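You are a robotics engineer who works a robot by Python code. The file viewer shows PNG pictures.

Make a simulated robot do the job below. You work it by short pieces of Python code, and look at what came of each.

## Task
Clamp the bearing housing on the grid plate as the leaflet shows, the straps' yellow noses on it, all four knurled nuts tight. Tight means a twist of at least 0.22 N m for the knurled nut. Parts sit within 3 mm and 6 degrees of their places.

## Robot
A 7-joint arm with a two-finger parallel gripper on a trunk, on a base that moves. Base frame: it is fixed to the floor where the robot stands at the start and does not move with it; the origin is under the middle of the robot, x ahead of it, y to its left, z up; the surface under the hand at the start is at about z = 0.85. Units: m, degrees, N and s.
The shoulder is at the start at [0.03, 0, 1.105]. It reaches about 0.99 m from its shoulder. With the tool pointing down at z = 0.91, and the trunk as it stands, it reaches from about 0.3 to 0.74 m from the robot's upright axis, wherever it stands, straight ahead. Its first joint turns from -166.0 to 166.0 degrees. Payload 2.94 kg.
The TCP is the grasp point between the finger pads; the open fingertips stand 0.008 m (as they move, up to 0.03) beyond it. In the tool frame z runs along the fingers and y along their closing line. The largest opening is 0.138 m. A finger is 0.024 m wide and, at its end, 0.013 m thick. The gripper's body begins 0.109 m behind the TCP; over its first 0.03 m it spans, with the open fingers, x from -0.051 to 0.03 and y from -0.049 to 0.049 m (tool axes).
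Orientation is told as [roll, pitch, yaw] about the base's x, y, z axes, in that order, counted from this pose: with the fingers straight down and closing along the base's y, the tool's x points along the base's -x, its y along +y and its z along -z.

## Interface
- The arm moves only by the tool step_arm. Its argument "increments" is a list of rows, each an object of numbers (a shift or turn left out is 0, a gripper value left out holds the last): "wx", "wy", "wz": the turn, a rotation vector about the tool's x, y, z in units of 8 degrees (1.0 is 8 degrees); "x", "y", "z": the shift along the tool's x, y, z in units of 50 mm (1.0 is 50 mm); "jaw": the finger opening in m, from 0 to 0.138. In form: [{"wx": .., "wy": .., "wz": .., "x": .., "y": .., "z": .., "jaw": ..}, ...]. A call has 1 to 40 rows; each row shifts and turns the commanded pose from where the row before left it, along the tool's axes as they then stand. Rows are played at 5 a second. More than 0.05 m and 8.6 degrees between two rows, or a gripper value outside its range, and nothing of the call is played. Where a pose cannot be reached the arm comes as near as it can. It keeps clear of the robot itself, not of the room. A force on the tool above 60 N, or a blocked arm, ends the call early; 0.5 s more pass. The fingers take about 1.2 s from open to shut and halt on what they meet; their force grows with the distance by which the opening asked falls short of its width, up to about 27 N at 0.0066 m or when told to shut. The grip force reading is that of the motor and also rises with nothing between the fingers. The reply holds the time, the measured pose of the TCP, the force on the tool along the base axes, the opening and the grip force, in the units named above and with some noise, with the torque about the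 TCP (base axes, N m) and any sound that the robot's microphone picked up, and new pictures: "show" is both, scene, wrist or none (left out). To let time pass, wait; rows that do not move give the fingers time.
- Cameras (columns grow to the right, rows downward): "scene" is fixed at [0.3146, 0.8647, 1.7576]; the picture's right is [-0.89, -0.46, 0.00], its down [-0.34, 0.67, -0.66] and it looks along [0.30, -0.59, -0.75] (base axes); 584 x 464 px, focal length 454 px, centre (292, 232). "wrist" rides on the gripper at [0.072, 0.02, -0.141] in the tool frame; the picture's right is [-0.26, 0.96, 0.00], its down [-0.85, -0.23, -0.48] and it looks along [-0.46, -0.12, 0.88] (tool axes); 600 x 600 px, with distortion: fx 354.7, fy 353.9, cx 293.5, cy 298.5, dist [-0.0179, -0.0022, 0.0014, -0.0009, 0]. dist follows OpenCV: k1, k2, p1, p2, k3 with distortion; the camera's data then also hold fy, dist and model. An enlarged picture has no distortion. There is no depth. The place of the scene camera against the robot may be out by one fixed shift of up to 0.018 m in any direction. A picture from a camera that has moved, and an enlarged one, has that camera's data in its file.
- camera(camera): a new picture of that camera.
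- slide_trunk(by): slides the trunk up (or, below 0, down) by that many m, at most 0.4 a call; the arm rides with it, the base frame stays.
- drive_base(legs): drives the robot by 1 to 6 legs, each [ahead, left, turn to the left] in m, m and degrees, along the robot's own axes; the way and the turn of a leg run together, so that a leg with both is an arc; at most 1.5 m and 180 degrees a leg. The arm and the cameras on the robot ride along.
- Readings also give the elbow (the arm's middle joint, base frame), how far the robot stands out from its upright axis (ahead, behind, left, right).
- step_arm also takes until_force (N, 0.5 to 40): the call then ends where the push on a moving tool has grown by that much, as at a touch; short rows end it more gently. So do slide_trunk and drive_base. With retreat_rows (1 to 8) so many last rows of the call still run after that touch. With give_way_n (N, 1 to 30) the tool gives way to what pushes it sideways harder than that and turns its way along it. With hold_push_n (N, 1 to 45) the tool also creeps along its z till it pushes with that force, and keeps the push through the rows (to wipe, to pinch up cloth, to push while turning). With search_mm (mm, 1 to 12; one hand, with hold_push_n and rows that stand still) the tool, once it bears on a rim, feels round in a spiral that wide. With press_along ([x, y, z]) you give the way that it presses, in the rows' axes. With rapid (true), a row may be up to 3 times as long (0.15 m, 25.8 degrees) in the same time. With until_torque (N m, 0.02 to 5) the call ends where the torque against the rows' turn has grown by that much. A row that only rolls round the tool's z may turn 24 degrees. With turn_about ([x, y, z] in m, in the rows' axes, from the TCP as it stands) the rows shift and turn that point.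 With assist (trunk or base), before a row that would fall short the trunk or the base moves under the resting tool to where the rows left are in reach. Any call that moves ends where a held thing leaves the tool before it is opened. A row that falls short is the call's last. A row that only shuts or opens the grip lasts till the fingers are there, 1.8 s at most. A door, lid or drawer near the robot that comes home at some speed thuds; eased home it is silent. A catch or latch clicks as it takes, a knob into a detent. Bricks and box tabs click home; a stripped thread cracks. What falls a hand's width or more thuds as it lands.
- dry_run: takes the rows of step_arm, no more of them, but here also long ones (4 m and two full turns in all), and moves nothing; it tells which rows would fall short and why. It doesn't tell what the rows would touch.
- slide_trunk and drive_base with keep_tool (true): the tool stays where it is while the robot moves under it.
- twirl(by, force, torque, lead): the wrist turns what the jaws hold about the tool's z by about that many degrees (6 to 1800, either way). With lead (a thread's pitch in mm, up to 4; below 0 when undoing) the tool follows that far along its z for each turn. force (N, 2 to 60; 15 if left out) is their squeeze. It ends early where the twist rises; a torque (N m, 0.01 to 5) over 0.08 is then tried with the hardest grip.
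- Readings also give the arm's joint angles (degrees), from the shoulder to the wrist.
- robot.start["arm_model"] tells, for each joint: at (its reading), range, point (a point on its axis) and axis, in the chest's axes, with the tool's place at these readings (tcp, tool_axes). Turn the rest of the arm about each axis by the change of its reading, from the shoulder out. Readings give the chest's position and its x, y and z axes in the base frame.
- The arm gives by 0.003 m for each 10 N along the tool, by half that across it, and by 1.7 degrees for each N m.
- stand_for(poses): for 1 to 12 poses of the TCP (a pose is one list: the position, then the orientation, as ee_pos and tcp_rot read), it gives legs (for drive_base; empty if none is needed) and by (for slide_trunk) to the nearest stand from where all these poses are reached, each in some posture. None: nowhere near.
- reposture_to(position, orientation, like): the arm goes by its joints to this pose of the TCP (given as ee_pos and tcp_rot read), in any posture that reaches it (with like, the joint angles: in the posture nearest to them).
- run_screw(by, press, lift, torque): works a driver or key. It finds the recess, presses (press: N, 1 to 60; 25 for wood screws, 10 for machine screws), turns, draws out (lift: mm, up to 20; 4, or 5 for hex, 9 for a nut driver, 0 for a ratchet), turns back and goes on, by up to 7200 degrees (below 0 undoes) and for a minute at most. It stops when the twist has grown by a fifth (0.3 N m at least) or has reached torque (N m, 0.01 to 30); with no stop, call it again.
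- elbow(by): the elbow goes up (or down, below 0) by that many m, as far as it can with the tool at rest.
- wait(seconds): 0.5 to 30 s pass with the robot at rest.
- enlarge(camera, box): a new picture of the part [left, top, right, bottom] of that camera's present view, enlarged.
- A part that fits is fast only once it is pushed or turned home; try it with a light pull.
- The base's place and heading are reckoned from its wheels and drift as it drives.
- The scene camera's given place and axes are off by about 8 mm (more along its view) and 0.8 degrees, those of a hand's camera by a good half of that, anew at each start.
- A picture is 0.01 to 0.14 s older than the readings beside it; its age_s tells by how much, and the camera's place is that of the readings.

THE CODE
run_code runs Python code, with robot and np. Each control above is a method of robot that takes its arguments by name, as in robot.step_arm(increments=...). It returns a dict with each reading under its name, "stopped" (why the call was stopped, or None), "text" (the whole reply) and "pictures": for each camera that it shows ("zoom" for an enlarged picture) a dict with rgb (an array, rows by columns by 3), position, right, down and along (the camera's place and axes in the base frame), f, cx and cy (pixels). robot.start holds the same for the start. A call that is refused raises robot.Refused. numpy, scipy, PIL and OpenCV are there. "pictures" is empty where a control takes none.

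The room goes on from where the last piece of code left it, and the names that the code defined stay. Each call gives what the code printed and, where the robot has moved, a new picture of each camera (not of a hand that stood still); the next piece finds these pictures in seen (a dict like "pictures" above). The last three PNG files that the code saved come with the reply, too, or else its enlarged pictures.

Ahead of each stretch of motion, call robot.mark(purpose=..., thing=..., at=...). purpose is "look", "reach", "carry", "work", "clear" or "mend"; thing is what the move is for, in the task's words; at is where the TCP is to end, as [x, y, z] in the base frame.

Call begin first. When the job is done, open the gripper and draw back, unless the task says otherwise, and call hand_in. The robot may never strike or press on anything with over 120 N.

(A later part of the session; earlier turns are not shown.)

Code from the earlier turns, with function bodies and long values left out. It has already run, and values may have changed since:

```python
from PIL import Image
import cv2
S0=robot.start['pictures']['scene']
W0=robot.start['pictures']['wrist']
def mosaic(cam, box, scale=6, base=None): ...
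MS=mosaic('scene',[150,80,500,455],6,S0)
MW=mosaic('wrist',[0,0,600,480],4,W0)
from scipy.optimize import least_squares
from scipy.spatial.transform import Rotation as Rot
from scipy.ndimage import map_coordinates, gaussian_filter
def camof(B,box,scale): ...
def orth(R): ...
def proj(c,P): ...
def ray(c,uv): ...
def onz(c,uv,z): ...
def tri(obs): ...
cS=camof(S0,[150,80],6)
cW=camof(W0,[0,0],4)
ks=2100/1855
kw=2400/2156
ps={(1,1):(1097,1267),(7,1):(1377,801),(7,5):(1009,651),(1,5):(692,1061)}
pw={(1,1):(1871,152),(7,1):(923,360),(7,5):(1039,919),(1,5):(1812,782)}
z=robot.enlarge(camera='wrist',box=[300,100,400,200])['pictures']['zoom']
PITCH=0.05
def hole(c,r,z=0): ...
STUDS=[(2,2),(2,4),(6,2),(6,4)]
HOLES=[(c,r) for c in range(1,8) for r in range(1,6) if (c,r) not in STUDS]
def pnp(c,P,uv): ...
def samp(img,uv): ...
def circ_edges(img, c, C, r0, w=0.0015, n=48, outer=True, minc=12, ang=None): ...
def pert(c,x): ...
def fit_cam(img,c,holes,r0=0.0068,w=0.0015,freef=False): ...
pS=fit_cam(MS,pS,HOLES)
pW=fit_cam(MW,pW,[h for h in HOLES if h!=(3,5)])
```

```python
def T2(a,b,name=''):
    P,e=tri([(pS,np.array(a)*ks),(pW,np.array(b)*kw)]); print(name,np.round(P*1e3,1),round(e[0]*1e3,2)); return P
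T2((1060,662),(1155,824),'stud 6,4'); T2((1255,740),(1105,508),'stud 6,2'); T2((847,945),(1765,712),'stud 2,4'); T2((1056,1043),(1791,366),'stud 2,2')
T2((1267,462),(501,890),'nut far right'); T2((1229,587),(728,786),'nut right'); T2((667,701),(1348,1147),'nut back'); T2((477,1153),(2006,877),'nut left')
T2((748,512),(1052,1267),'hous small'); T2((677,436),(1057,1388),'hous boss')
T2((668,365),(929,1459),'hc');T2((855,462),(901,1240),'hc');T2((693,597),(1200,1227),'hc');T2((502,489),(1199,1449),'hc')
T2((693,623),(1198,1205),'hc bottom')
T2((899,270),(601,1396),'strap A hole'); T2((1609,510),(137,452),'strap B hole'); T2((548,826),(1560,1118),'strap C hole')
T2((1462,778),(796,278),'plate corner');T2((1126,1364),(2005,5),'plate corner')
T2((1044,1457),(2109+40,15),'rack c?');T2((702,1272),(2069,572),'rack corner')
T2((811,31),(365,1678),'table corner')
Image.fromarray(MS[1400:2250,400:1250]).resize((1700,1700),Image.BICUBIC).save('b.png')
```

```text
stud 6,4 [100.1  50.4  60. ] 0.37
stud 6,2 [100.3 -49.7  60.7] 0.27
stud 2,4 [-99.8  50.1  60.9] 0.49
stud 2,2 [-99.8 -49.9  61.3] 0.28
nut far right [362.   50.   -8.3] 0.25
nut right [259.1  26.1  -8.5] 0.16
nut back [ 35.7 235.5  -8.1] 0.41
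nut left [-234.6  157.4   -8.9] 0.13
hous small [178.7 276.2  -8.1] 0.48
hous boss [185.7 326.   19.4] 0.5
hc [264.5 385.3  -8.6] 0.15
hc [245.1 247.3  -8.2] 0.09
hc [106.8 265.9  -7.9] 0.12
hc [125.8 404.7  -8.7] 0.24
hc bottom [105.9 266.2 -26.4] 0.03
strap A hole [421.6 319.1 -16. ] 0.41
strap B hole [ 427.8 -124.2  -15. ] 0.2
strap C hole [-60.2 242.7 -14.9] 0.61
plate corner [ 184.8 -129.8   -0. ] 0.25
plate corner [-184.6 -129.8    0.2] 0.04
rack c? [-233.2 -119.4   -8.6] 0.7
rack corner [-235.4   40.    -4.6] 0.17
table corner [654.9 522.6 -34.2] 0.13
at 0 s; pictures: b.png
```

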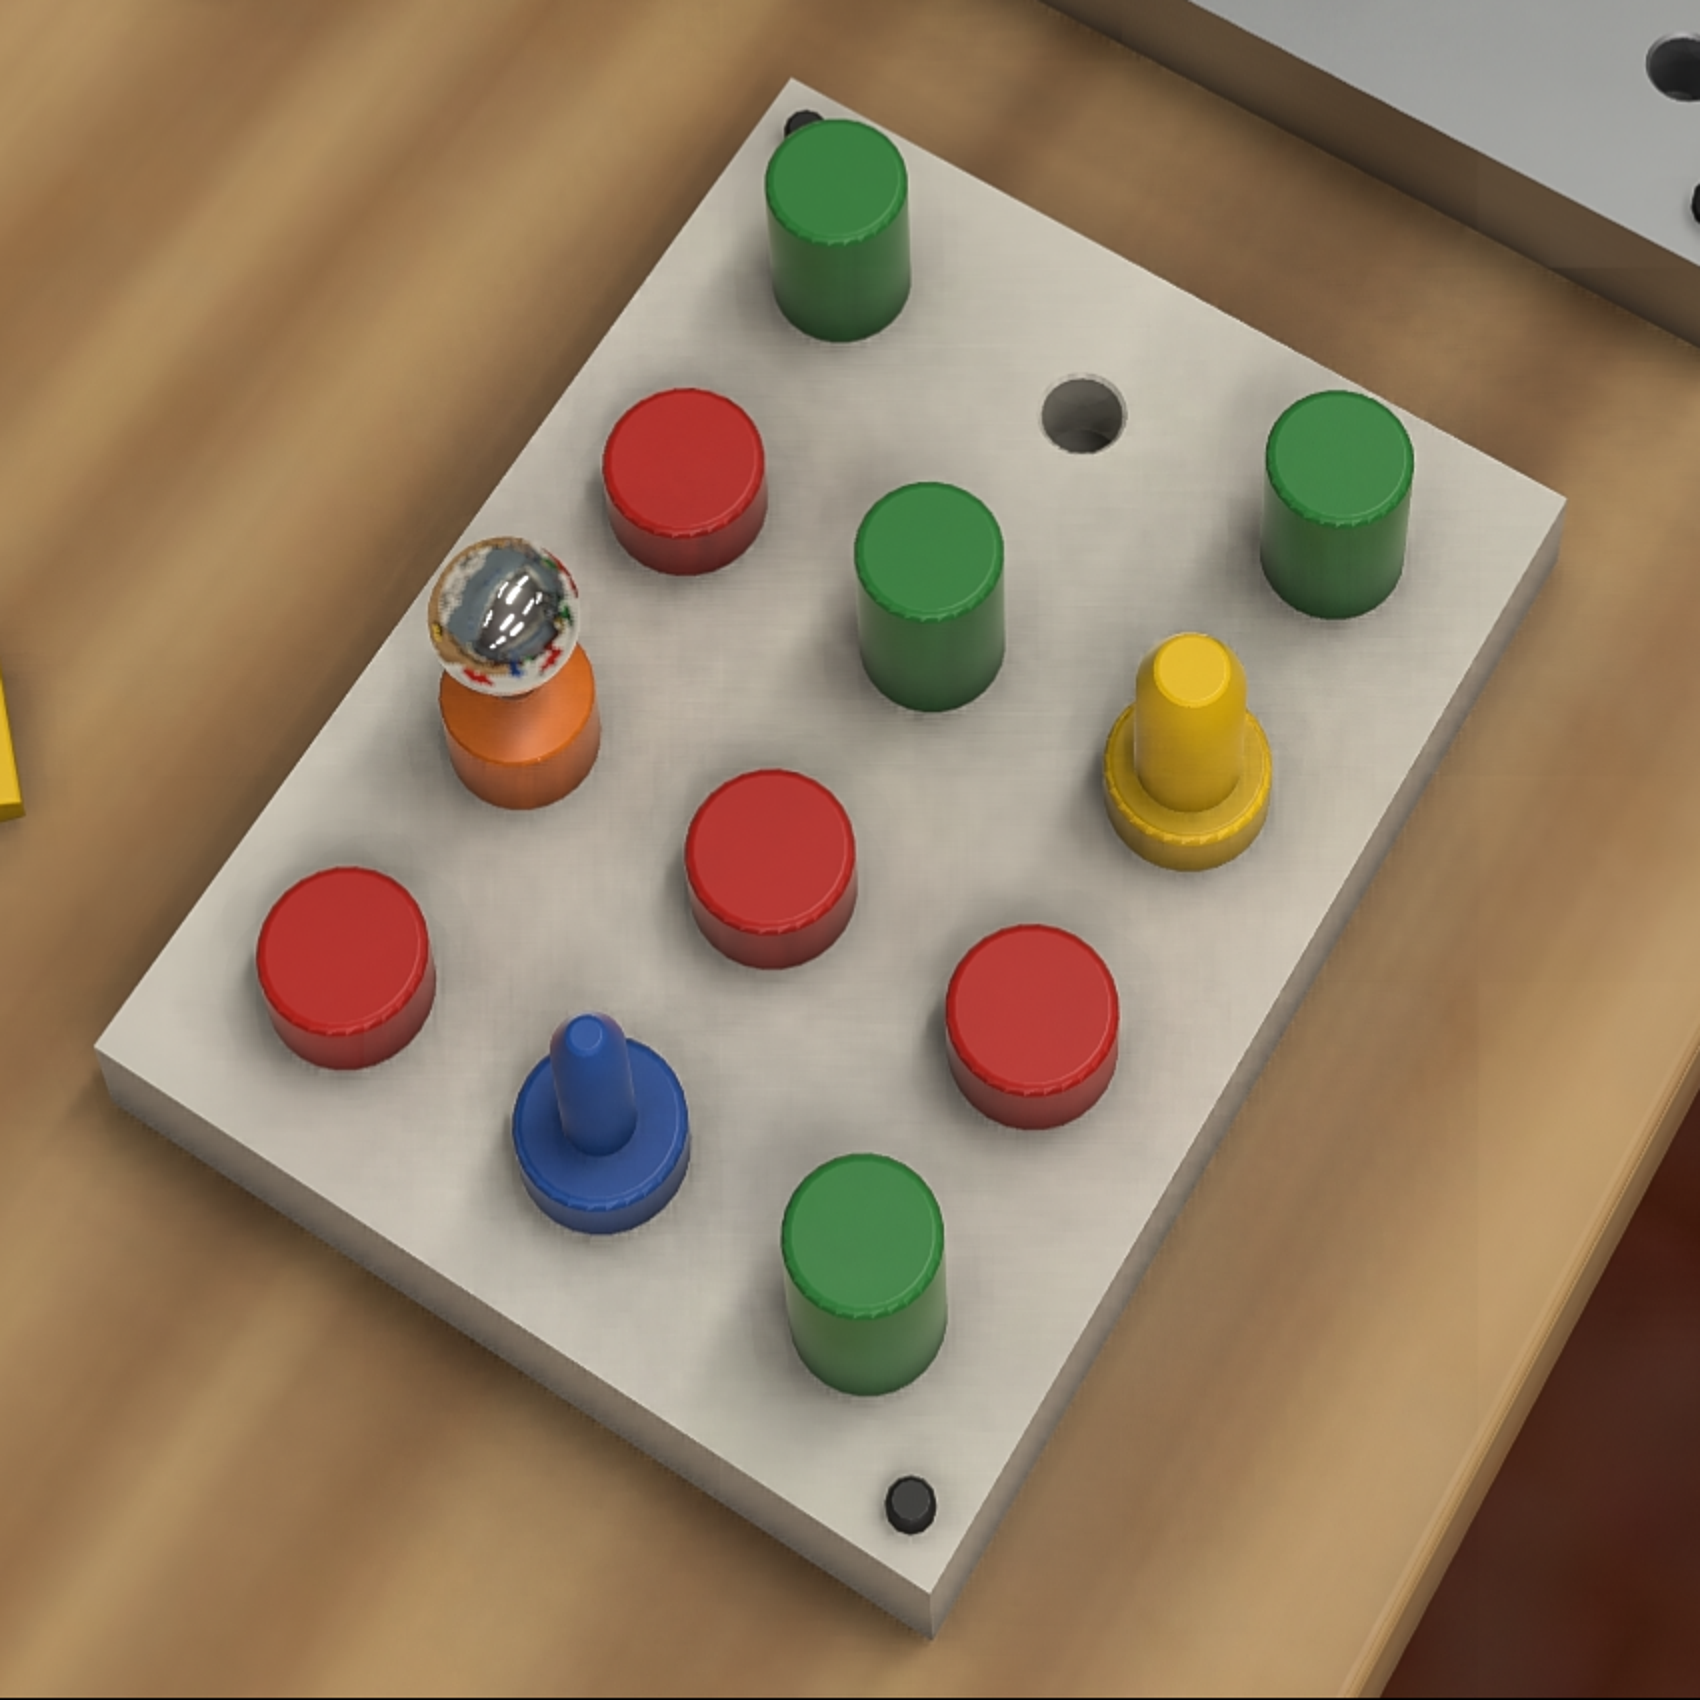

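```python
def b2m(p): return np.array(p)/2+[400,1400]
ZR=-0.0045
for nm,p in dict(c1=(791,78),c2=(1566,498),c3=(930,1592),c4=(95,1047),hole=(1083,413)).items(): print(nm,onz(pS,b2m(p),ZR)*1e3)
# rack bottom
def height_of(c,xy,uv):
    d=ray(c,uv); t=((xy-c['p'][:2])@d[:2])/(d[:2]@d[:2]); return c['p'][2]+t*d[2]
print('rack bottom',height_of(pS,onz(pS,b2m((930,1592)),ZR)[:2],b2m((932,1639))))
print('plate bottom',height_of(pS,np.array([-0.185,-0.13]),np.array([1119,1398])*ks))
MSf=MS.astype(np.float32)
def fit_circle(img,c,C,r0,w=0.0015,outer='max',ang=None,fixr=False,minc=12):
    C=np.array(C,float)
    for it in range(3):
        e=circ_edges(img,c,C,r0,w if it<2 else min(w,0.001),outer=outer,ang=ang,minc=minc)
        P=onz(c,e,C[2])
        s=least_squares(lambda x:(np.linalg.norm(P[:,:2]-x[:2],axis=1)-(r0 if fixr else x[2]))*1e3,np.r_[C[:2],r0],loss='cauchy',f_scale=0.1,x_scale=1e-3)
        C[:2]=s.x[:2]; r0=r0 if fixr else s.x[2]
    return C,r0,np.median(abs(s.fun)),len(e)
# bottom centre approx (b.png px), top centre, radius guess
parts={'g1':((841,276),(836,183),.0125),'g2':((933,644),(929,551),.0125),'g3':((1333,553),(1339,459),.0125),'g4':((867,1318),(862,1236),.0125),
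'r1':((688,502),(684,463),.014),'r2':((773,890),(770,852),.014),'r3':((1032,1049),(1032,1011),.014),'r4':((350,987),(343,952),.014),
'y':((1187,794),(1191,670),.014),'b':((603,1152),(586,1035),.014),'o':((524,738),(504,616),.0125)}
RK={}
for k,(b,t,r0) in parts.items():
    C=onz(pS,b2m(b),ZR)
    a0=np.arctan2(*(pS['p']-C)[[1,0]])
    C,r,res,n=fit_circle(MSf,pS,C,r0,0.002,ang=a0+np.linspace(-1.5,1.5,40))
    RK[k]=C; print(k,np.round(C*1e3,1),'r',round(r*1e3,2),round(res,2),n,'h',round((height_of(pS,C[:2],b2m(t))-ZR)*1e3,1))
print('y collar',height_of(pS,RK['y'][:2],b2m((1187,768)))-ZR,'b collar',height_of(pS,RK['b'][:2],b2m((600,1124)))-ZR,'o body',height_of(pS,RK['o'][:2],b2m((517,695)))-ZR)
```

```text
c1 [-234.8978   40.1629   -4.5   ]
c2 [-234.881  -119.6938   -4.5   ]
c3 [-444.6585 -119.7924   -4.5   ]
c4 [-444.8798   39.9145   -4.5   ]
hole [-264.6618  -39.9912   -4.5   ]
rack bottom -0.028219281191684042
plate bottom -0.027644489985417353
g1 [-264.8   10.2   -4.5] r 12.42 0.03 40 h 34.5
g2 [-314.7  -39.8   -4.5] r 12.48 0.04 40 h 34.7
g3 [-264.7  -89.9   -4.5] r 12.43 0.05 40 h 34.5
g4 [-414.7  -89.8   -4.5] r 12.51 0.03 40 h 34.2
r1 [-314.7   10.2   -4.5] r 13.97 0.03 40 h 14.2
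r2 [-364.7  -39.8   -4.5] r 14.0 0.03 40 h 14.0
r3 [-364.7  -89.9   -4.5] r 13.95 0.05 40 h 13.8
r4 [-414.8   10.3   -4.5] r 13.97 0.03 40 h 13.8
y [-314.8  -89.9   -4.5] r 13.94 0.03 40 h 46.5
b [-414.8  -39.8   -4.5] r 13.96 0.04 40 h 46.4
o [-364.8   10.2   -4.5] r 12.95 0.04 40 h 45.9
y collar 0.009043983520287732 b collar 0.00965549953457306 o body 0.01614726925317039
at 0 s; pictures: none, as the robot has not moved
```

```python
ZR=-0.004; ZT=-0.028
MA=mosaic('scene',[0,0,584,464],3,S0)
Image.fromarray(MA).save('a.png')
# rectified top view at given height from a camera
def ortho(img,c,z,u0,u1,v0,v1,res=0.0002):
    U,V=np.meshgrid(np.arange(u0,u1,res),np.arange(v1,v0,-res))
    uv=proj(c,np.stack([U,V,0*U+z],-1)).astype(np.float32)-0.5
    return cv2.remap(img,uv[...,0],uv[...,1],cv2.INTER_CUBIC)
MWf=MW.astype(np.float32)
for nm,xy in dict(n1=(.362,.050),n2=(.259,.026),n3=(.0357,.2355),n4=(-.2346,.1574)).items():
    o=[]
    for img,c in ((MSf,pS),(MWf,pW)):
        C,r,res,n=fit_circle(img,c,[*xy,-0.0085],0.0175,0.003); o.append((c,proj(c,C))); print('  ',C*1e3,r*1e3,res)
    print(nm,tri(o))
for p in [(1816,347),(965,1985),(1400,1160)]: print('table edge',onz(pS,np.array(p)*ks,ZT)*1e3)
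print('strap D',[np.round(onz(pS,np.array(p)*ks,-0.016)*1e3,1) for p in [(55,1592),(60,1657),(293,1531),(303,1597),(226,1582)]])
tiles=[]
for xy in [(.362,.050),(.0357,.2355),(-.2346,.1574)]:
    uv=proj(pS,[*xy,-0.016]).astype(int); tiles.append(cv2.resize(MS[uv[1]-70:uv[1]+70,uv[0]-70:uv[0]+70],(560,560),interpolation=cv2.INTER_CUBIC))
Image.fromarray(np.hstack(tiles)).save('b.png')
```

```text
[362.1668  50.2189  -8.5   ] 16.71814871246861 0.1934694641508132
   [361.9436  50.2432  -8.5   ] 16.607573542454407 0.06071772565732422
n1 (array([ 0.3618,  0.0501, -0.0081]), [np.float64(2.6119233713748033e-05), np.float64(2.6119233713729568e-05)])
   [259.2732  26.1143  -8.5   ] 16.61422409988685 0.12296639702931433
   [259.006   26.1261  -8.5   ] 16.60619240463142 0.04347905667893663
n2 (array([ 0.2589,  0.026 , -0.0081]), [np.float64(2.4665988996292954e-05), np.float64(2.4665988996326974e-05)])
   [ 35.9543 236.0057  -8.5   ] 16.644192032834106 0.09058130318329027
   [ 35.5107 236.0069  -8.5   ] 16.62724717151254 0.07005688962514155
n3 (array([ 0.0356,  0.2357, -0.008 ]), [np.float64(1.67207587380522e-05), np.float64(1.672075873816488e-05)])
   [-234.631   157.6423   -8.5   ] 16.729496658377187 0.12340951670123529
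   [-235.017   157.4552   -8.5   ] 16.66578127121402 0.09119534553458236
n4 (array([-0.2348,  0.1574, -0.0082]), [np.float64(8.622839246398102e-05), np.float64(8.622839246407288e-05)])
table edge [ 645.4965 -179.075   -28.    ]
table edge [-414.9377 -183.4305  -28.    ]
table edge [ -17.2548 -184.1933  -28.    ]
strap D [array([-477.9,  181.7,  -16. ]), array([-496. ,  162.4,  -16. ]), array([-410.4,  118.8,  -16. ]), array([-429.3,   98.4,  -16. ]), array([-440.2,  127.7,  -16. ])]
at 0 s; pictures: a.png, b.png
```

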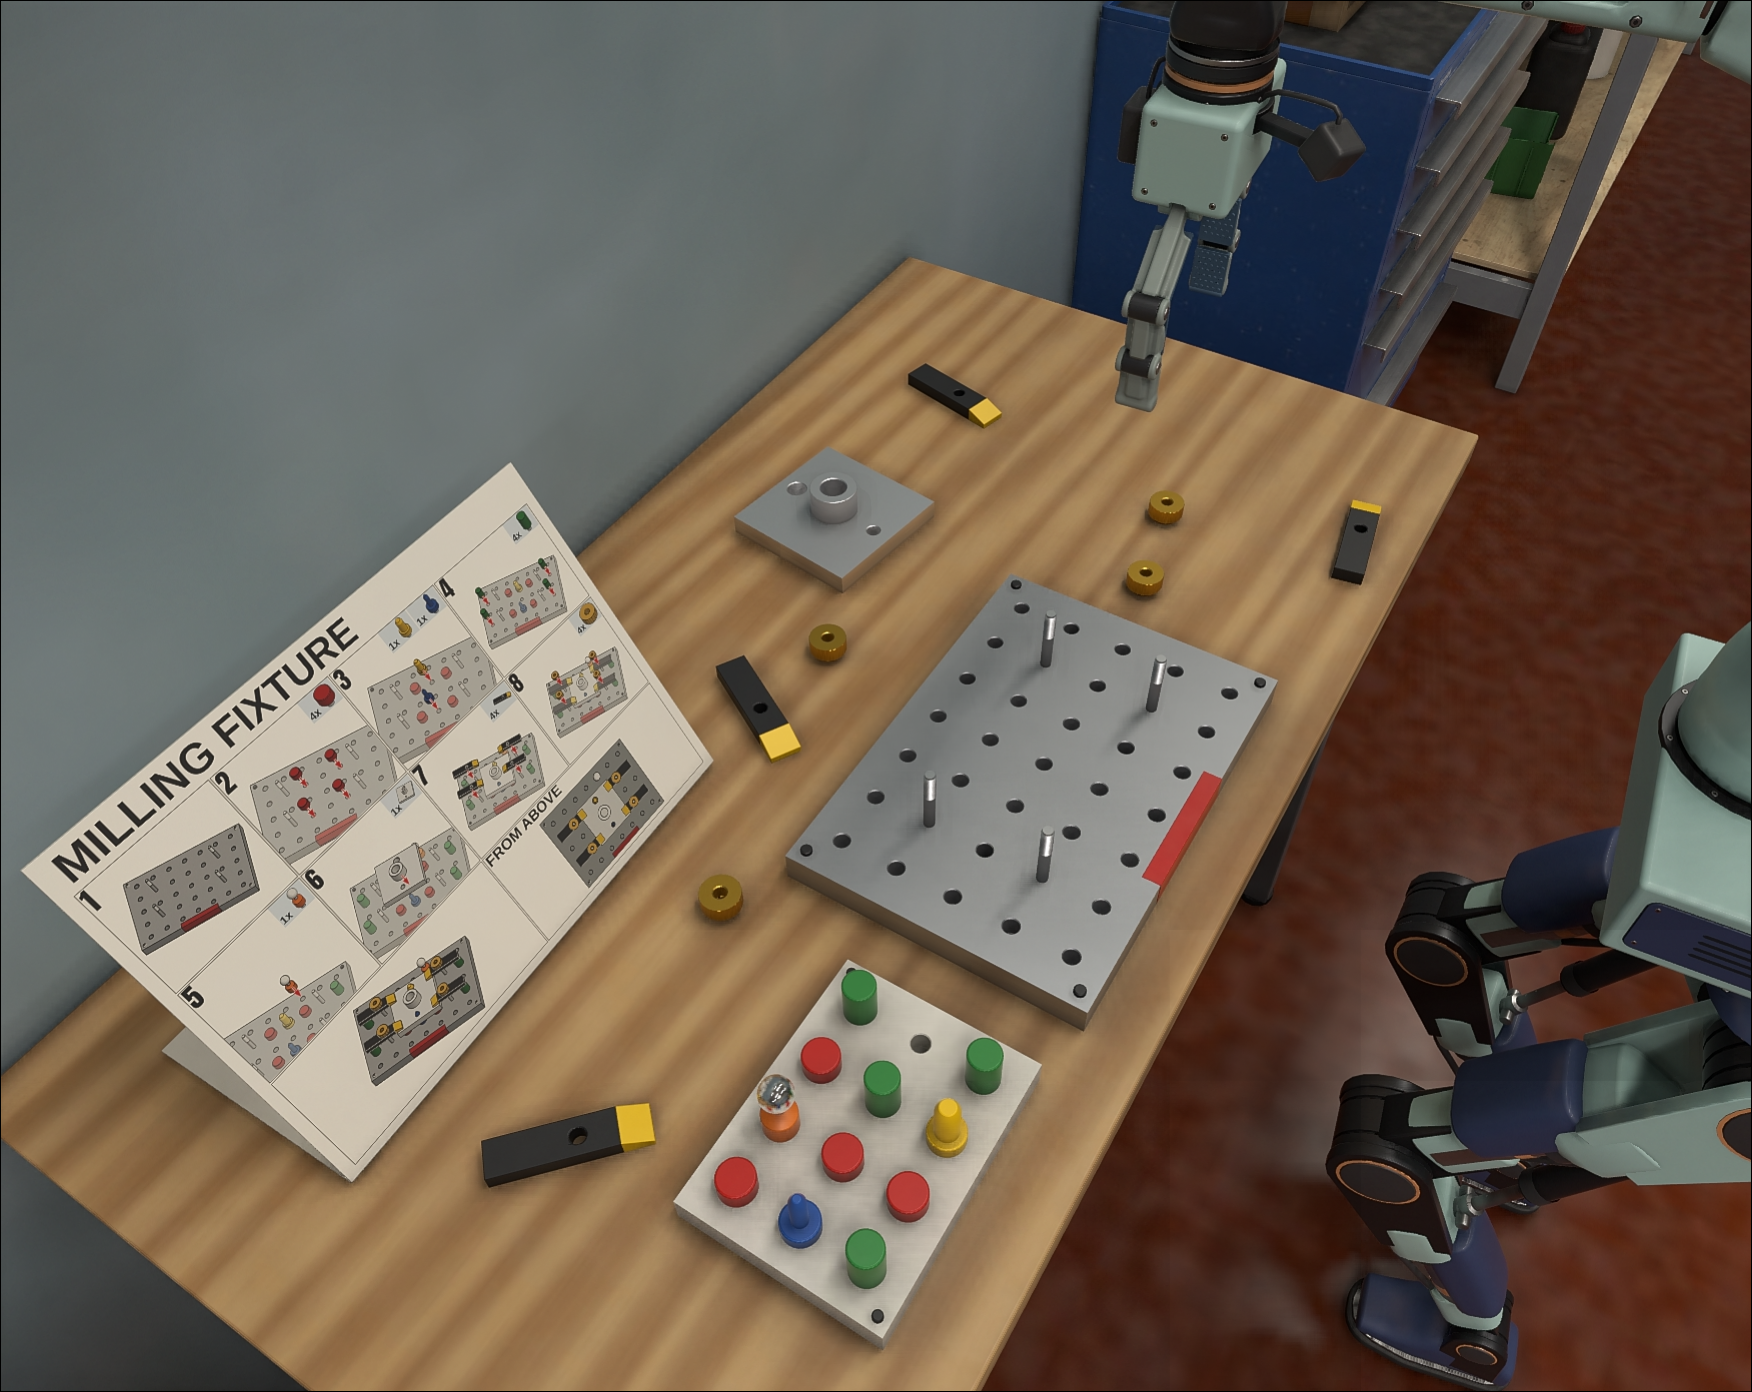

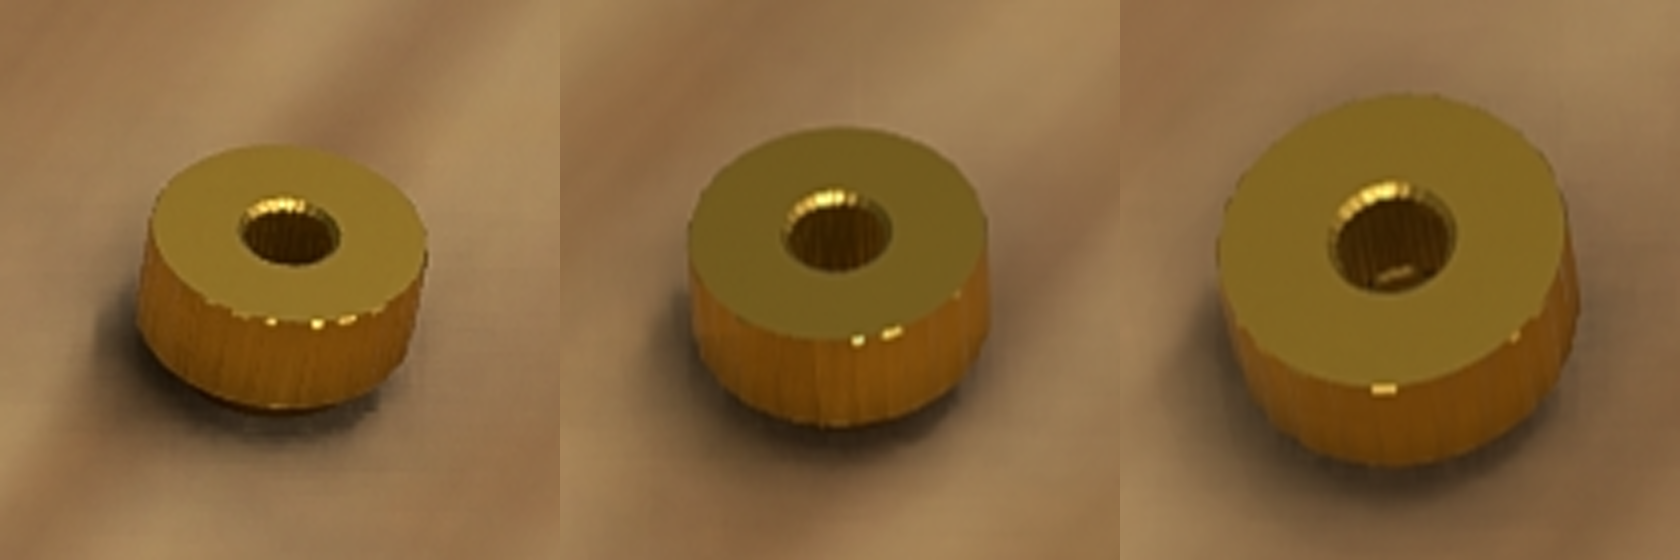

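```python
Image.fromarray(MW[1200:1620,380:700]).resize((960,1260),Image.BICUBIC).save('a.png')
Image.fromarray(MW[880:1300,1680:2000]).resize((960,1260),Image.BICUBIC).save('b.png')
MH=mosaic('scene',[360,50,440,140],6,S0); pSH=dict(pS,cx=pS['cx']+(150-360)*6,cy=pS['cy']+(80-50)*6)
Image.fromarray(MH).resize((1200,1350),Image.BICUBIC).save('c.png')
for p in [(711,761),(353,1181)]: print('leaflet foot',onz(pS,(np.array(p)/3-[150,80])*6,ZT))
for p,q in [((511,463),(711,761)),((22,870),(353,1181))]:
    uv=(np.array(p)/3-[150,80])*6
    print([np.round(onz(pS,uv,z),3) for z in (0.15,0.2,0.25)])
```

```text
leaflet foot [-0.1222  0.2521 -0.028 ]
leaflet foot [-0.5421  0.2429 -0.028 ]
[array([-0.055,  0.487,  0.15 ]), array([-0.096,  0.435,  0.2  ]), array([-0.137,  0.383,  0.25 ])]
[array([-0.531,  0.48 ,  0.15 ]), array([-0.539,  0.428,  0.2  ]), array([-0.548,  0.377,  0.25 ])]
at 0 s; pictures: a.png, b.png, c.png
```

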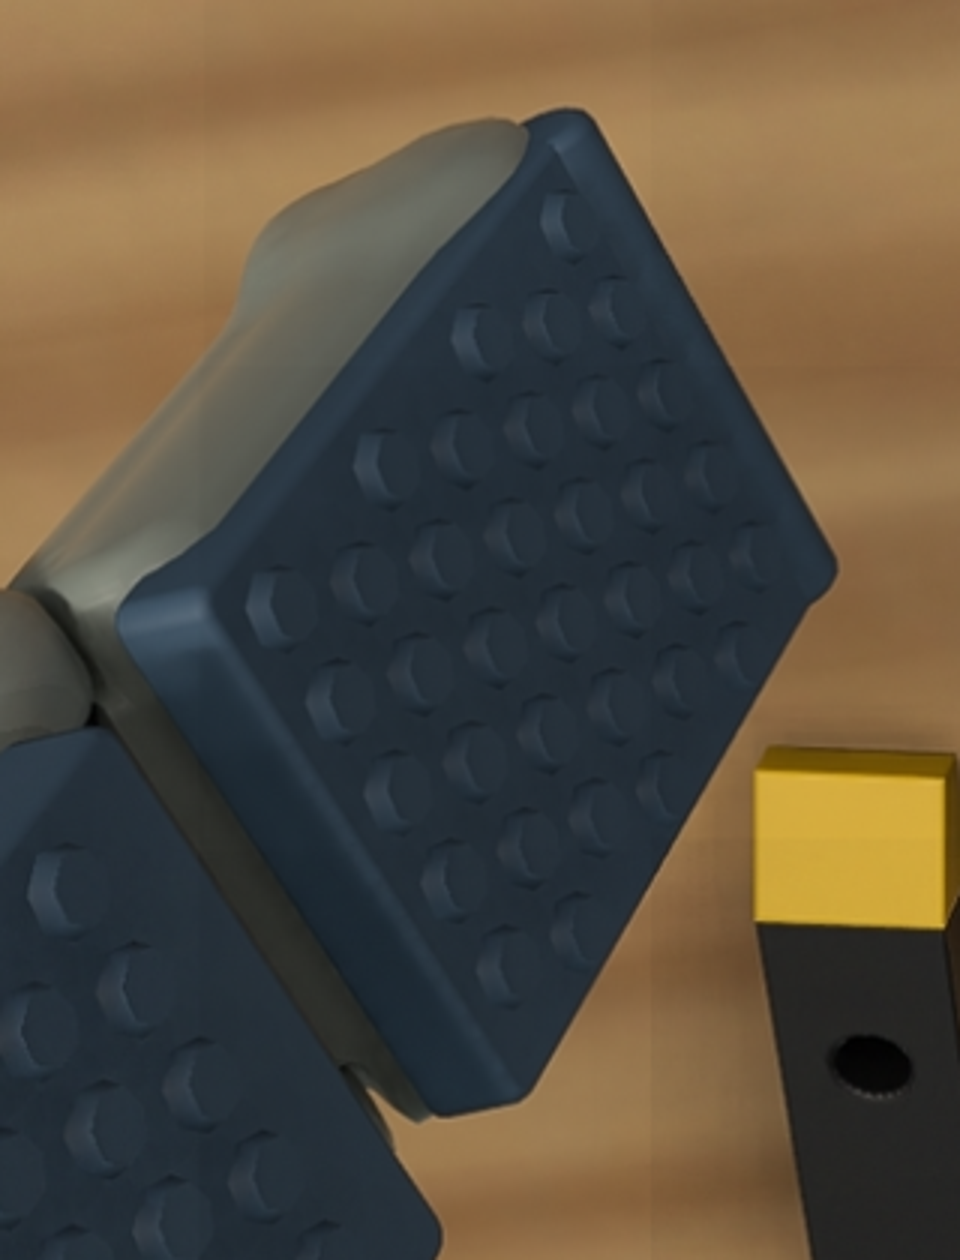

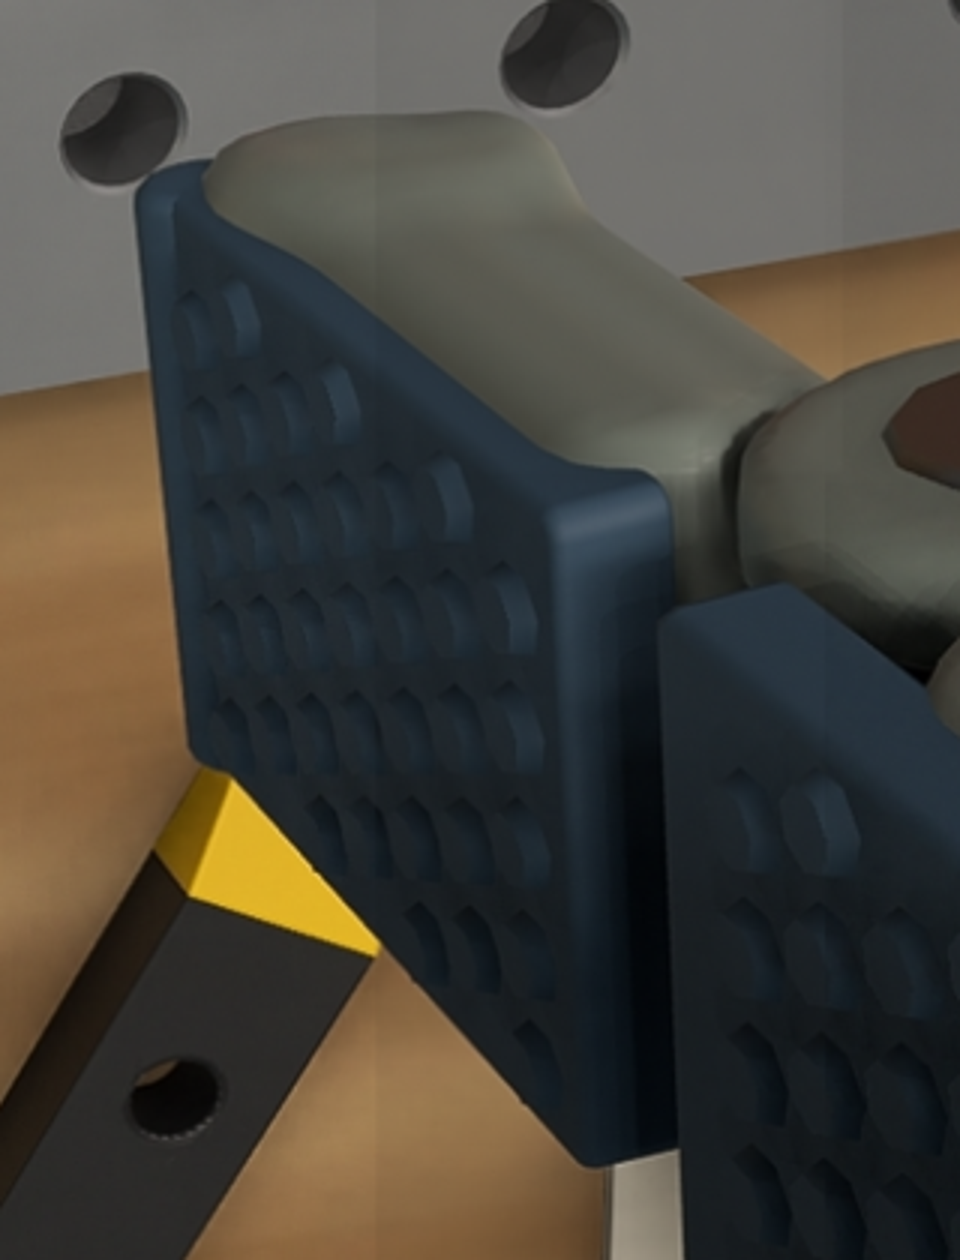

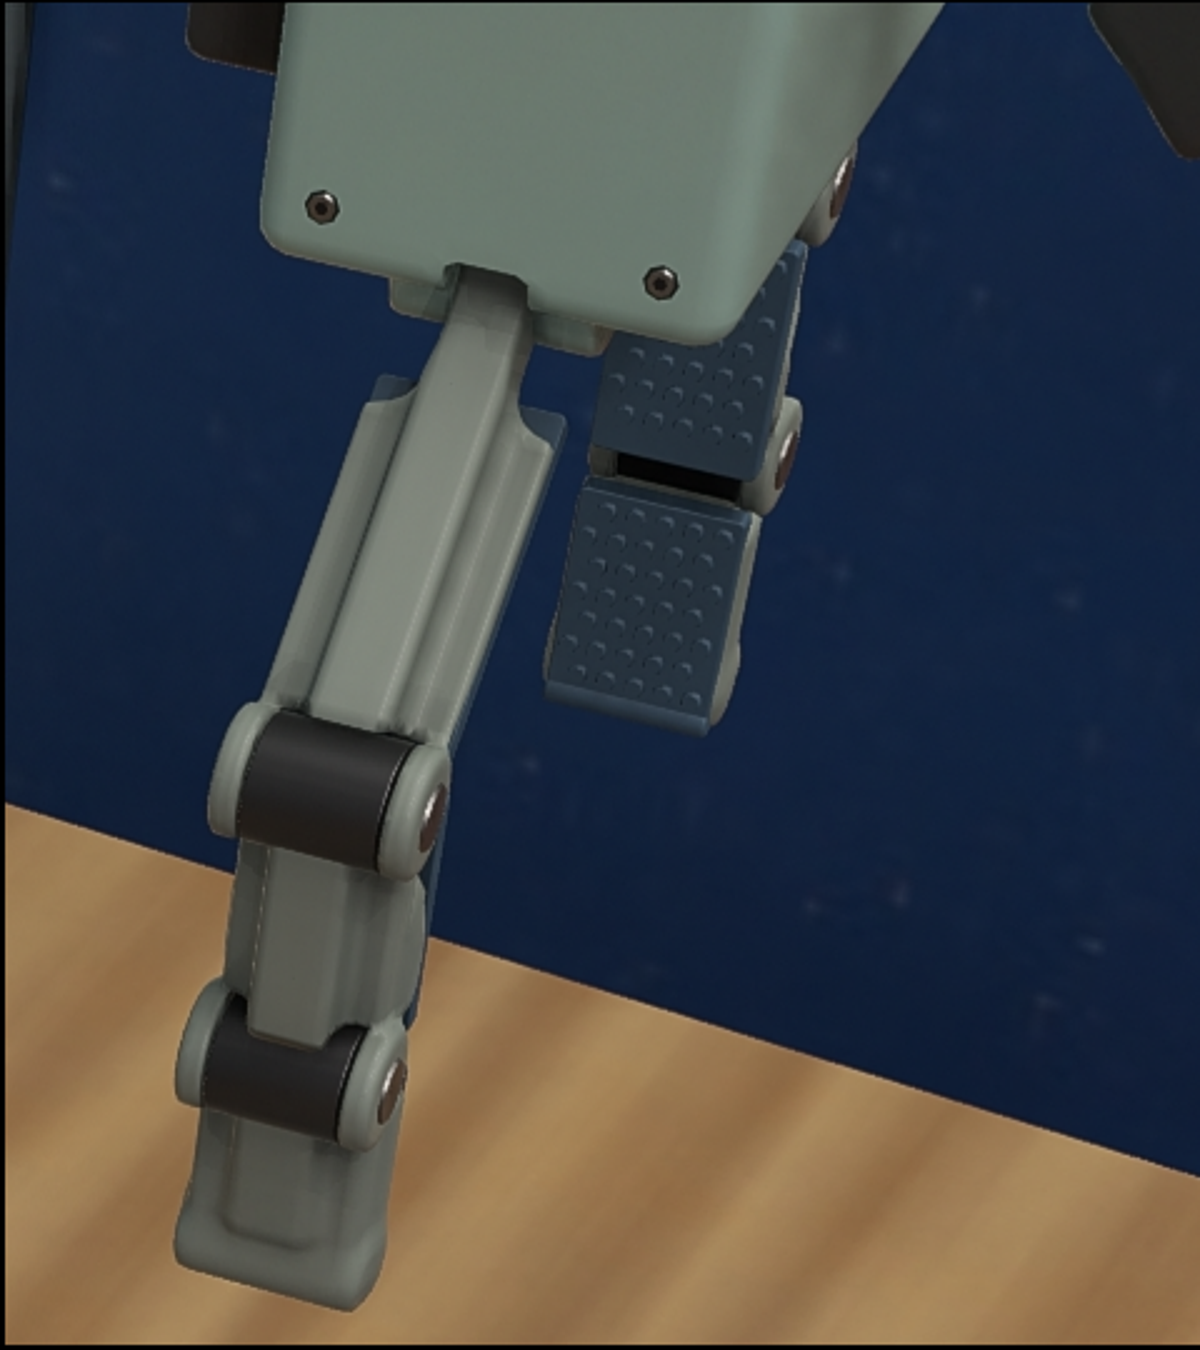

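```python
R0=np.diag([-1.,1,-1])
def Rt(rpy): return Rot.from_euler('xyz',rpy,degrees=True).as_matrix()@R0
st=robot.start
Rtool0=Rt(st['tcp_rot']); p0=np.array(st['ee_pos'])
tW=dict(cW,p=Rtool0.T@(cW['p']-p0),R=Rtool0.T@cW['R']); print(tW['p'],tW['R'].T)
Lp=np.array([(592,116),(836,570),(210,600),(527,1097)])/3+[380,1200]
Rp=np.array([(138,195),(192,755),(552,525),(585,1162)])/3+[1680,880]
def ony(c,uv,y):
    d=ray(c,uv); t=(y-c['p'][1])/d[...,1]; return c['p']+d*t[...,None]
print(ony(tW,Lp,-0.069)*1e3); print(ony(tW,Rp,0.069)*1e3)
def f(x):
    c=pert(tW,x); w,zt,zb,g=x[6:10]
    P=np.array([[w,0,zt],[-w,0,zt],[w,0,zb],[-w,0,zb]])
    return np.r_[(proj(c,P-[0,0.069,0])-Lp).ravel()/1.5,(proj(c,P+[0,0.069,0])-Rp).ravel()/1.5,x[:3]/0.004,x[3:6]/np.radians(0.4),(zt-0.0078)/0.001,g]
s=least_squares(f,np.r_[np.zeros(6),0.0115,0.008,-0.02,0],x_scale=1e-3); print(s.x[:3]*1e3,np.degrees(s.x[3:6]),s.x[6:]*1e3); print(s.fun)
print(np.sqrt(np.diag(np.linalg.inv(s.jac.T@s.jac)))*1e3)
tW1=pert(tW,s.x)
# plate in base using this
Rb=Rtool0@tW1['R']@pW['R'].T; tb=p0+Rtool0@tW1['p']-Rb@pW['p']; print(tb,Rot.from_matrix(Rb).as_euler('xyz',degrees=True))
# check with scene view of the far pad
Rpt=pW['R']@tW1['R'].T; ppt=pW['p']-Rpt@tW1['p']
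w,zt,zb=s.x[6:9]
P=np.array([[w,-.069,zt],[-w,-.069,zt],[w,-.069,zb],[-w,-.069,zb],[0,.082,.008]])
print(proj(pSH,P@Rpt.T+ppt)*2.5)
```

```text
[ 0.0724  0.017  -0.1391] [[-0.2618  0.9651 -0.    ]
 [-0.8487 -0.2302 -0.4762]
 [-0.4596 -0.1246  0.8794]]
[[ 12.2378 -69.      -0.8641]
 [ -9.3151 -69.      -1.0894]
 [ 13.0172 -69.     -31.9895]
 [ -8.2383 -69.     -31.9265]]
[[ -1.2367  69.      32.8083]
 [-27.9825  69.      32.238 ]
 [  1.0848  69.      -8.0014]
 [-24.2838  69.      -8.5005]]
[-0.5178  4.3282 -4.0305] [-0.7844  1.4902  0.0425] [ 11.3892   8.0519 -25.4256   0.    ]
[-0.5606 -0.3278 -1.7905 -0.6651  1.7336 -0.9194  0.1432  1.9941  1.3861 -0.1072  1.3516 -2.8466 -1.4575  0.3849 -0.7123  1.8753 -0.1294  1.0821 -1.0076
 -1.9611  3.7255  0.1063  0.2519  0.    ]
[   0.4862    0.6275    1.04      3.0645    3.5788    1.8815    0.0665    0.9704    0.9912 1000.    ]
[0.517  0.1893 0.8783] [ -1.3073   0.5875 -94.5137]
[[ 703.9744  729.7767]
 [ 551.0091  688.5674]
 [ 749.205   519.8905]
 [ 591.8043  479.0882]
 [ 254.0153 1299.4287]]
at 0 s; pictures: none, as the robot has not moved
```

```python
for h in [(4,3),(5,2),(5,4)]:
    C=hole(*h); a0=np.arctan2(*(C-pW['p'])[[1,0]])
    best=[]
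    for d in np.arange(0.008,0.026,0.0005):
        a=a0+np.linspace(-0.6,0.6,15); o=[]
        for rr in (0.0060,0.0066):
            o.append(samp(MWf,proj(pW,C+np.c_[rr*np.cos(a),rr*np.sin(a),0*a-d])).mean())
        best.append((o[0]-o[1],d))
    print(h,max(best))
for p in [(1683,635),(1603,945),(1625,865)]:
    print([np.round(onz(pS,(np.array(p)/3-[150,80])*6,z),3) for z in (-0.05,0.0,0.05,0.1)])
# plate->base (provisional)
PB=dict(R=Rot.from_euler('z',-94.5,degrees=True).as_matrix(),t=np.array([0.523,0.183,0.877]))
def B(P): return np.asarray(P,float)@PB['R'].T+PB['t']
def Pl(P): return (np.asarray(P,float)-PB['t'])@PB['R']
print(B([-0.05,-0.44,0]),B([0.24,-0.37,0]))
print(robot.stand_for(poses=[[*B([-.415,.01,.03]),0,0,-49.5],[*B([-.415,-.09,.03]),0,0,-49.5],[*B([.15,-.05,.03]),0,0,-49.5],[*B([.15,.05,.1]),0,0,-49.5]])['text'])
print(robot.stand_for(poses=[[*B([.186,.326,.03]),0,0,0],[*B([.421,.33,.01]),0,0,0],[*B([0,0,.05]),0,0,0]])['text'])
```

```text
(4, 3) (np.float32(62.860447), np.float64(0.01900000000000001))
(5, 2) (np.float32(66.16468), np.float64(0.01800000000000001))
(5, 4) (np.float32(52.175507), np.float64(0.01900000000000001))
[array([ 0.478, -0.422, -0.05 ]), array([ 0.417, -0.413,  0.   ]), array([ 0.356, -0.405,  0.05 ]), array([ 0.295, -0.396,  0.1  ])]
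[array([ 0.1  , -0.435, -0.05 ]), array([ 0.059, -0.426, -0.   ]), array([ 0.019, -0.417,  0.05 ]), array([-0.022, -0.408,  0.1  ])]
[array([ 0.185, -0.433, -0.05 ]), array([ 0.14 , -0.424,  0.   ]), array([ 0.095, -0.415,  0.05 ]), array([ 0.049, -0.406,  0.1  ])]
[0.0883 0.2674 0.877 ] [ 0.1353 -0.0272  0.877 ]
legs: [[0.15, 0.225, 0.0]]
by: 0.0
legs: [[0.375, 0.0, 0.0]]
by: -0.2
at 0 s; pictures: scene, wrist
```

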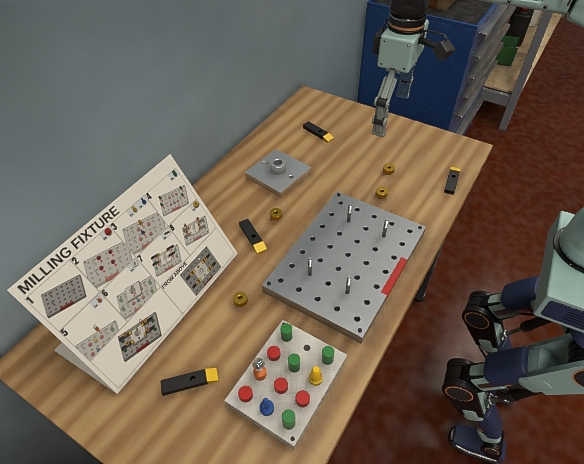

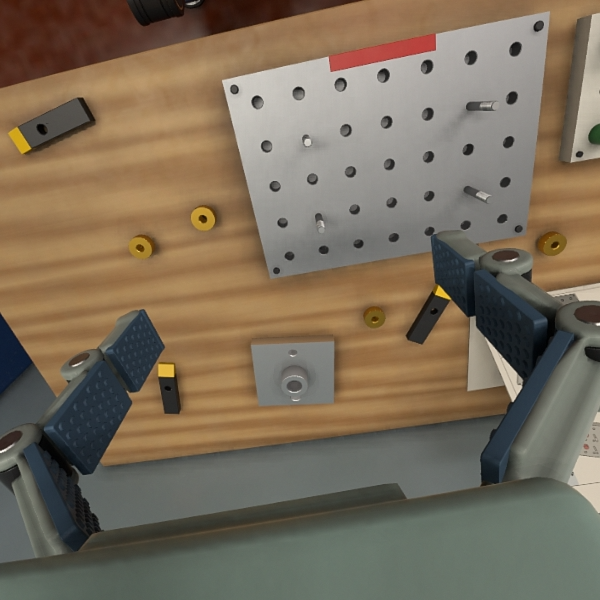

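```python
LAST=robot.start
def pose(r=None):
    r=r or LAST
    return np.array(r['ee_pos'],float),Rt(r['tcp_rot'])
def rows_from(p,R,poses,jaws=None):
    rows=[]
    for i,(q,Q) in enumerate(poses):
        d=R.T@(q-p)/0.05; w=np.degrees(Rot.from_matrix(R.T@Q).as_rotvec())/8
        row=dict(x=float(d[0]),y=float(d[1]),z=float(d[2]),wx=float(w[0]),wy=float(w[1]),wz=float(w[2]))
        if jaws is not None and jaws[i] is not None: row['jaw']=float(jaws[i])
        rows.append(row); p,R=q,Q
    return rows
p,R=pose()
for tgt in ([0.70,0,0.90],[0.73,0,0.90],[0.75,0,0.89],[0.72,0,1.0],[0.70,0,1.0],[0.33,0,0.93],[0.42,0.33,0.9],[0.3,-0.3,0.9]):
    r=robot.dry_run(increments=rows_from(p,R,[(np.array(tgt),Rt([0,0,-49.5]))])); print(tgt,r['text'])
```

```text
[0.7, 0, 0.9] every row is in reach
[0.73, 0, 0.9] every row is in reach
[0.75, 0, 0.89] would fall short: row 1 (row 1: the arm is stretched; short by 0.016 m and 2.0 degrees; no clear posture reaches the last pose from here; it does with the base 0.1 m ahead and 0.0 to the left; it does with the tool turned by [-1.0, -15.0, 0.0] degrees about the base axes; with assist the robot looks for a place from which the rows are in reach)
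[0.72, 0, 1.0] every row is in reach
[0.7, 0, 1.0] every row is in reach
[0.33, 0, 0.93] every row is in reach
[0.42, 0.33, 0.9] every row is in reach
[0.3, -0.3, 0.9] every row is in reach
at 0 s; pictures: scene, wrist
```

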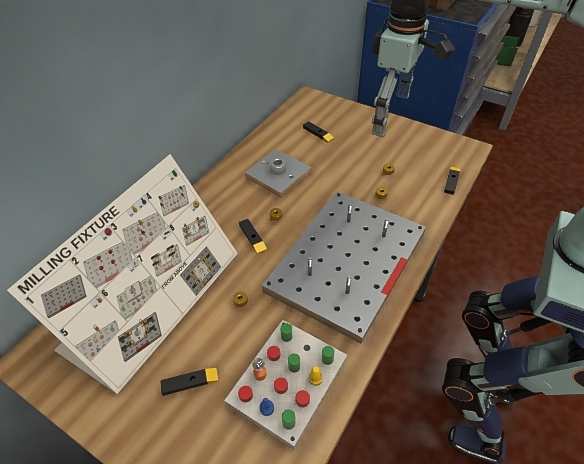

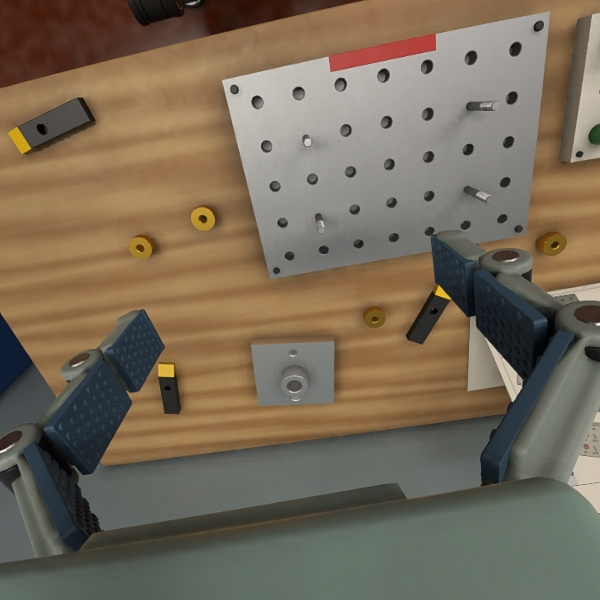

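```python
def brief(r):
    print({k:r.get(k) for k in ('stopped','clock','ee_pos','tcp_rot','wrist_force','torque','finger_gap','gripper_force')}, [l for l in r['text'].split('\n') if l.split(':')[0] not in ('clock','ee_pos','tcp_rot','wrist_force','torque','finger_gap','gripper_force','elbow','trunk travel left (down, up)','stands out','chest position','chest axes','robot x, y, heading')])
robot.mark(purpose='reach',thing='red rest pad in the rack',at=[0.59,0.33,1.216])
LAST=robot.drive_base(legs=[[0.085,0.27,0]]); print(LAST['text'])
```

```text
clock: 3.0
ee_pos: [0.5952, 0.3295, 1.2149]
tcp_rot: [0.0, 0.0, -0.1]
wrist_force: [0.1, 0.0, 0.1]
torque: [0.01, 0.01, -0.01]
finger_gap: 0.1381
gripper_force: 0.2
joint angles: [-12.4, 16.1, -7.5, 72.2, 2.0, 91.8, 5.3]
elbow: [0.2485, 0.2971, 1.4403]
trunk travel left (down, up): [-0.325, 0.129]
robot x, y, heading: [0.0891, 0.2725, -0.3]
stands out: [0.558, 0.283, 0.283, 0.283]
chest position: [0.0868, 0.2728, 1.1043]
chest axes: [[1.0, -0.0015, -0.0001], [0.0015, 1.0, 0.0002], [0.0001, -0.0002, 1.0]]
at 3 s; pictures: scene, wrist
```

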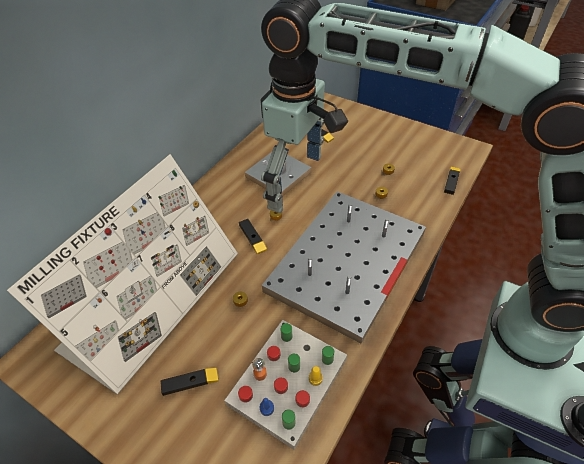

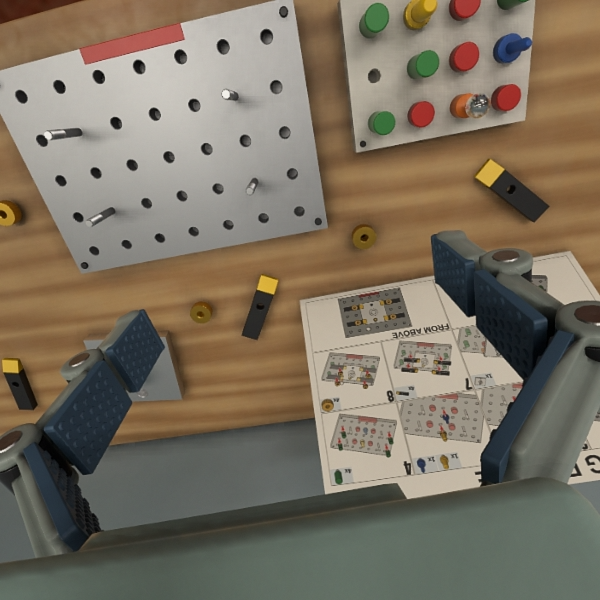

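```python
import time
def mosaic2(cam,box,scale,f0,cx0,cy0):
    l,t,r_,b=box
    Wd,Ht=(584,464) if cam=='scene' else (600,600)
    tw,th=Wd/scale,Ht/scale
    out=np.zeros((int((b-t)*scale),int((r_-l)*scale),3),np.float32); wsum=np.zeros(out.shape[:2],np.float32)
    F,CX,CY=f0*scale,(cx0-l)*scale,(cy0-t)*scale
    nx=int(np.ceil((r_-l-tw)/(tw*0.88)-1e-6))+1; ny=int(np.ceil((b-t-th)/(th*0.88)-1e-6))+1
    zs=[]
    for x in (np.linspace(l,r_-tw,nx) if nx>1 else [min(l,Wd-tw)]):
        for y in (np.linspace(t,b-th,ny) if ny>1 else [min(t,Ht-th)]):
            z=robot.enlarge(camera=cam,box=[float(x),float(y),float(x+tw),float(y+th)])['pictures']['zoom']; zs.append(z)
            k=F/z['f']; A=np.array([[k,0,CX-k*z['cx']+0.5*k-0.5],[0,k,CY-k*z['cy']+0.5*k-0.5]])
            im=z['rgb'].astype(np.float32)
            yy,xx=np.mgrid[:im.shape[0],:im.shape[1]]
            m=np.clip(np.minimum(np.minimum(xx,im.shape[1]-1-xx),np.minimum(yy,im.shape[0]-1-yy))-1,0,40).astype(np.float32)
            im=cv2.warpAffine(im,A,(out.shape[1],out.shape[0]),flags=cv2.INTER_CUBIC); m=cv2.warpAffine(m,A,(out.shape[1],out.shape[0]))
            out+=im*m[...,None]; wsum+=m
    img=(out/np.maximum(wsum,1e-6)[...,None]).clip(0,255).astype(np.uint8)
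    c=dict(p=np.mean([z['position'] for z in zs],0),R=orth(np.mean([np.array([z['right'],z['down'],z['along']]).T for z in zs],0)),f=F,cx=CX,cy=CY)
    return img,c,zs
def wmos(box=(0,0,600,500),scale=3): return mosaic2('wrist',box,scale,354.7,293.5,298.5)
def smos(box,scale=6):
    img,c,_=mosaic2('scene',box,scale,453.8,292,232); return img,dict(c,p=pS['p'],R=pS['R'])
t0=time.time(); I1,c1,zs=wmos(scale=4); print(time.time()-t0,len(zs)); print(np.array([z['position'] for z in zs]).std(0))
# nominal camera -> plate frame guess through the previous view
def rel(cn,cn_ref,cp_ref):
    R=cp_ref['R']@cn_ref['R'].T
    return dict(cn,R=R@cn['R'],p=cp_ref['p']+R@(cn['p']-cn_ref['p']))
g=rel(c1,cW,pW)
def draw(img,c,circles,name='a.png',crop=None,k=1):
    im=img.copy()
    if crop is not None: im=im[crop[1]:crop[3],crop[0]:crop[2]]
    o=np.array(crop[:2]) if crop is not None else np.zeros(2)
    im=cv2.resize(im,None,fx=k,fy=k,interpolation=cv2.INTER_CUBIC)
    a=np.linspace(0,2*np.pi,40)
    for C,r in circles:
        uv=(proj(c,np.array(C)+np.c_[r*np.cos(a),r*np.sin(a),0*a])-o)*k-0.5
        cv2.polylines(im,[np.int32(uv*16)],True,(255,0,255),1,cv2.LINE_AA,4)
    if name: Image.fromarray(im).save(name)
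    return im
_=draw(I1,g,[(hole(*h),0.0073) for h in HOLES])
```

```text
32.25899291038513 20
[0. 0. 0.]
at 3 s; pictures: none, as the robot has not moved
```

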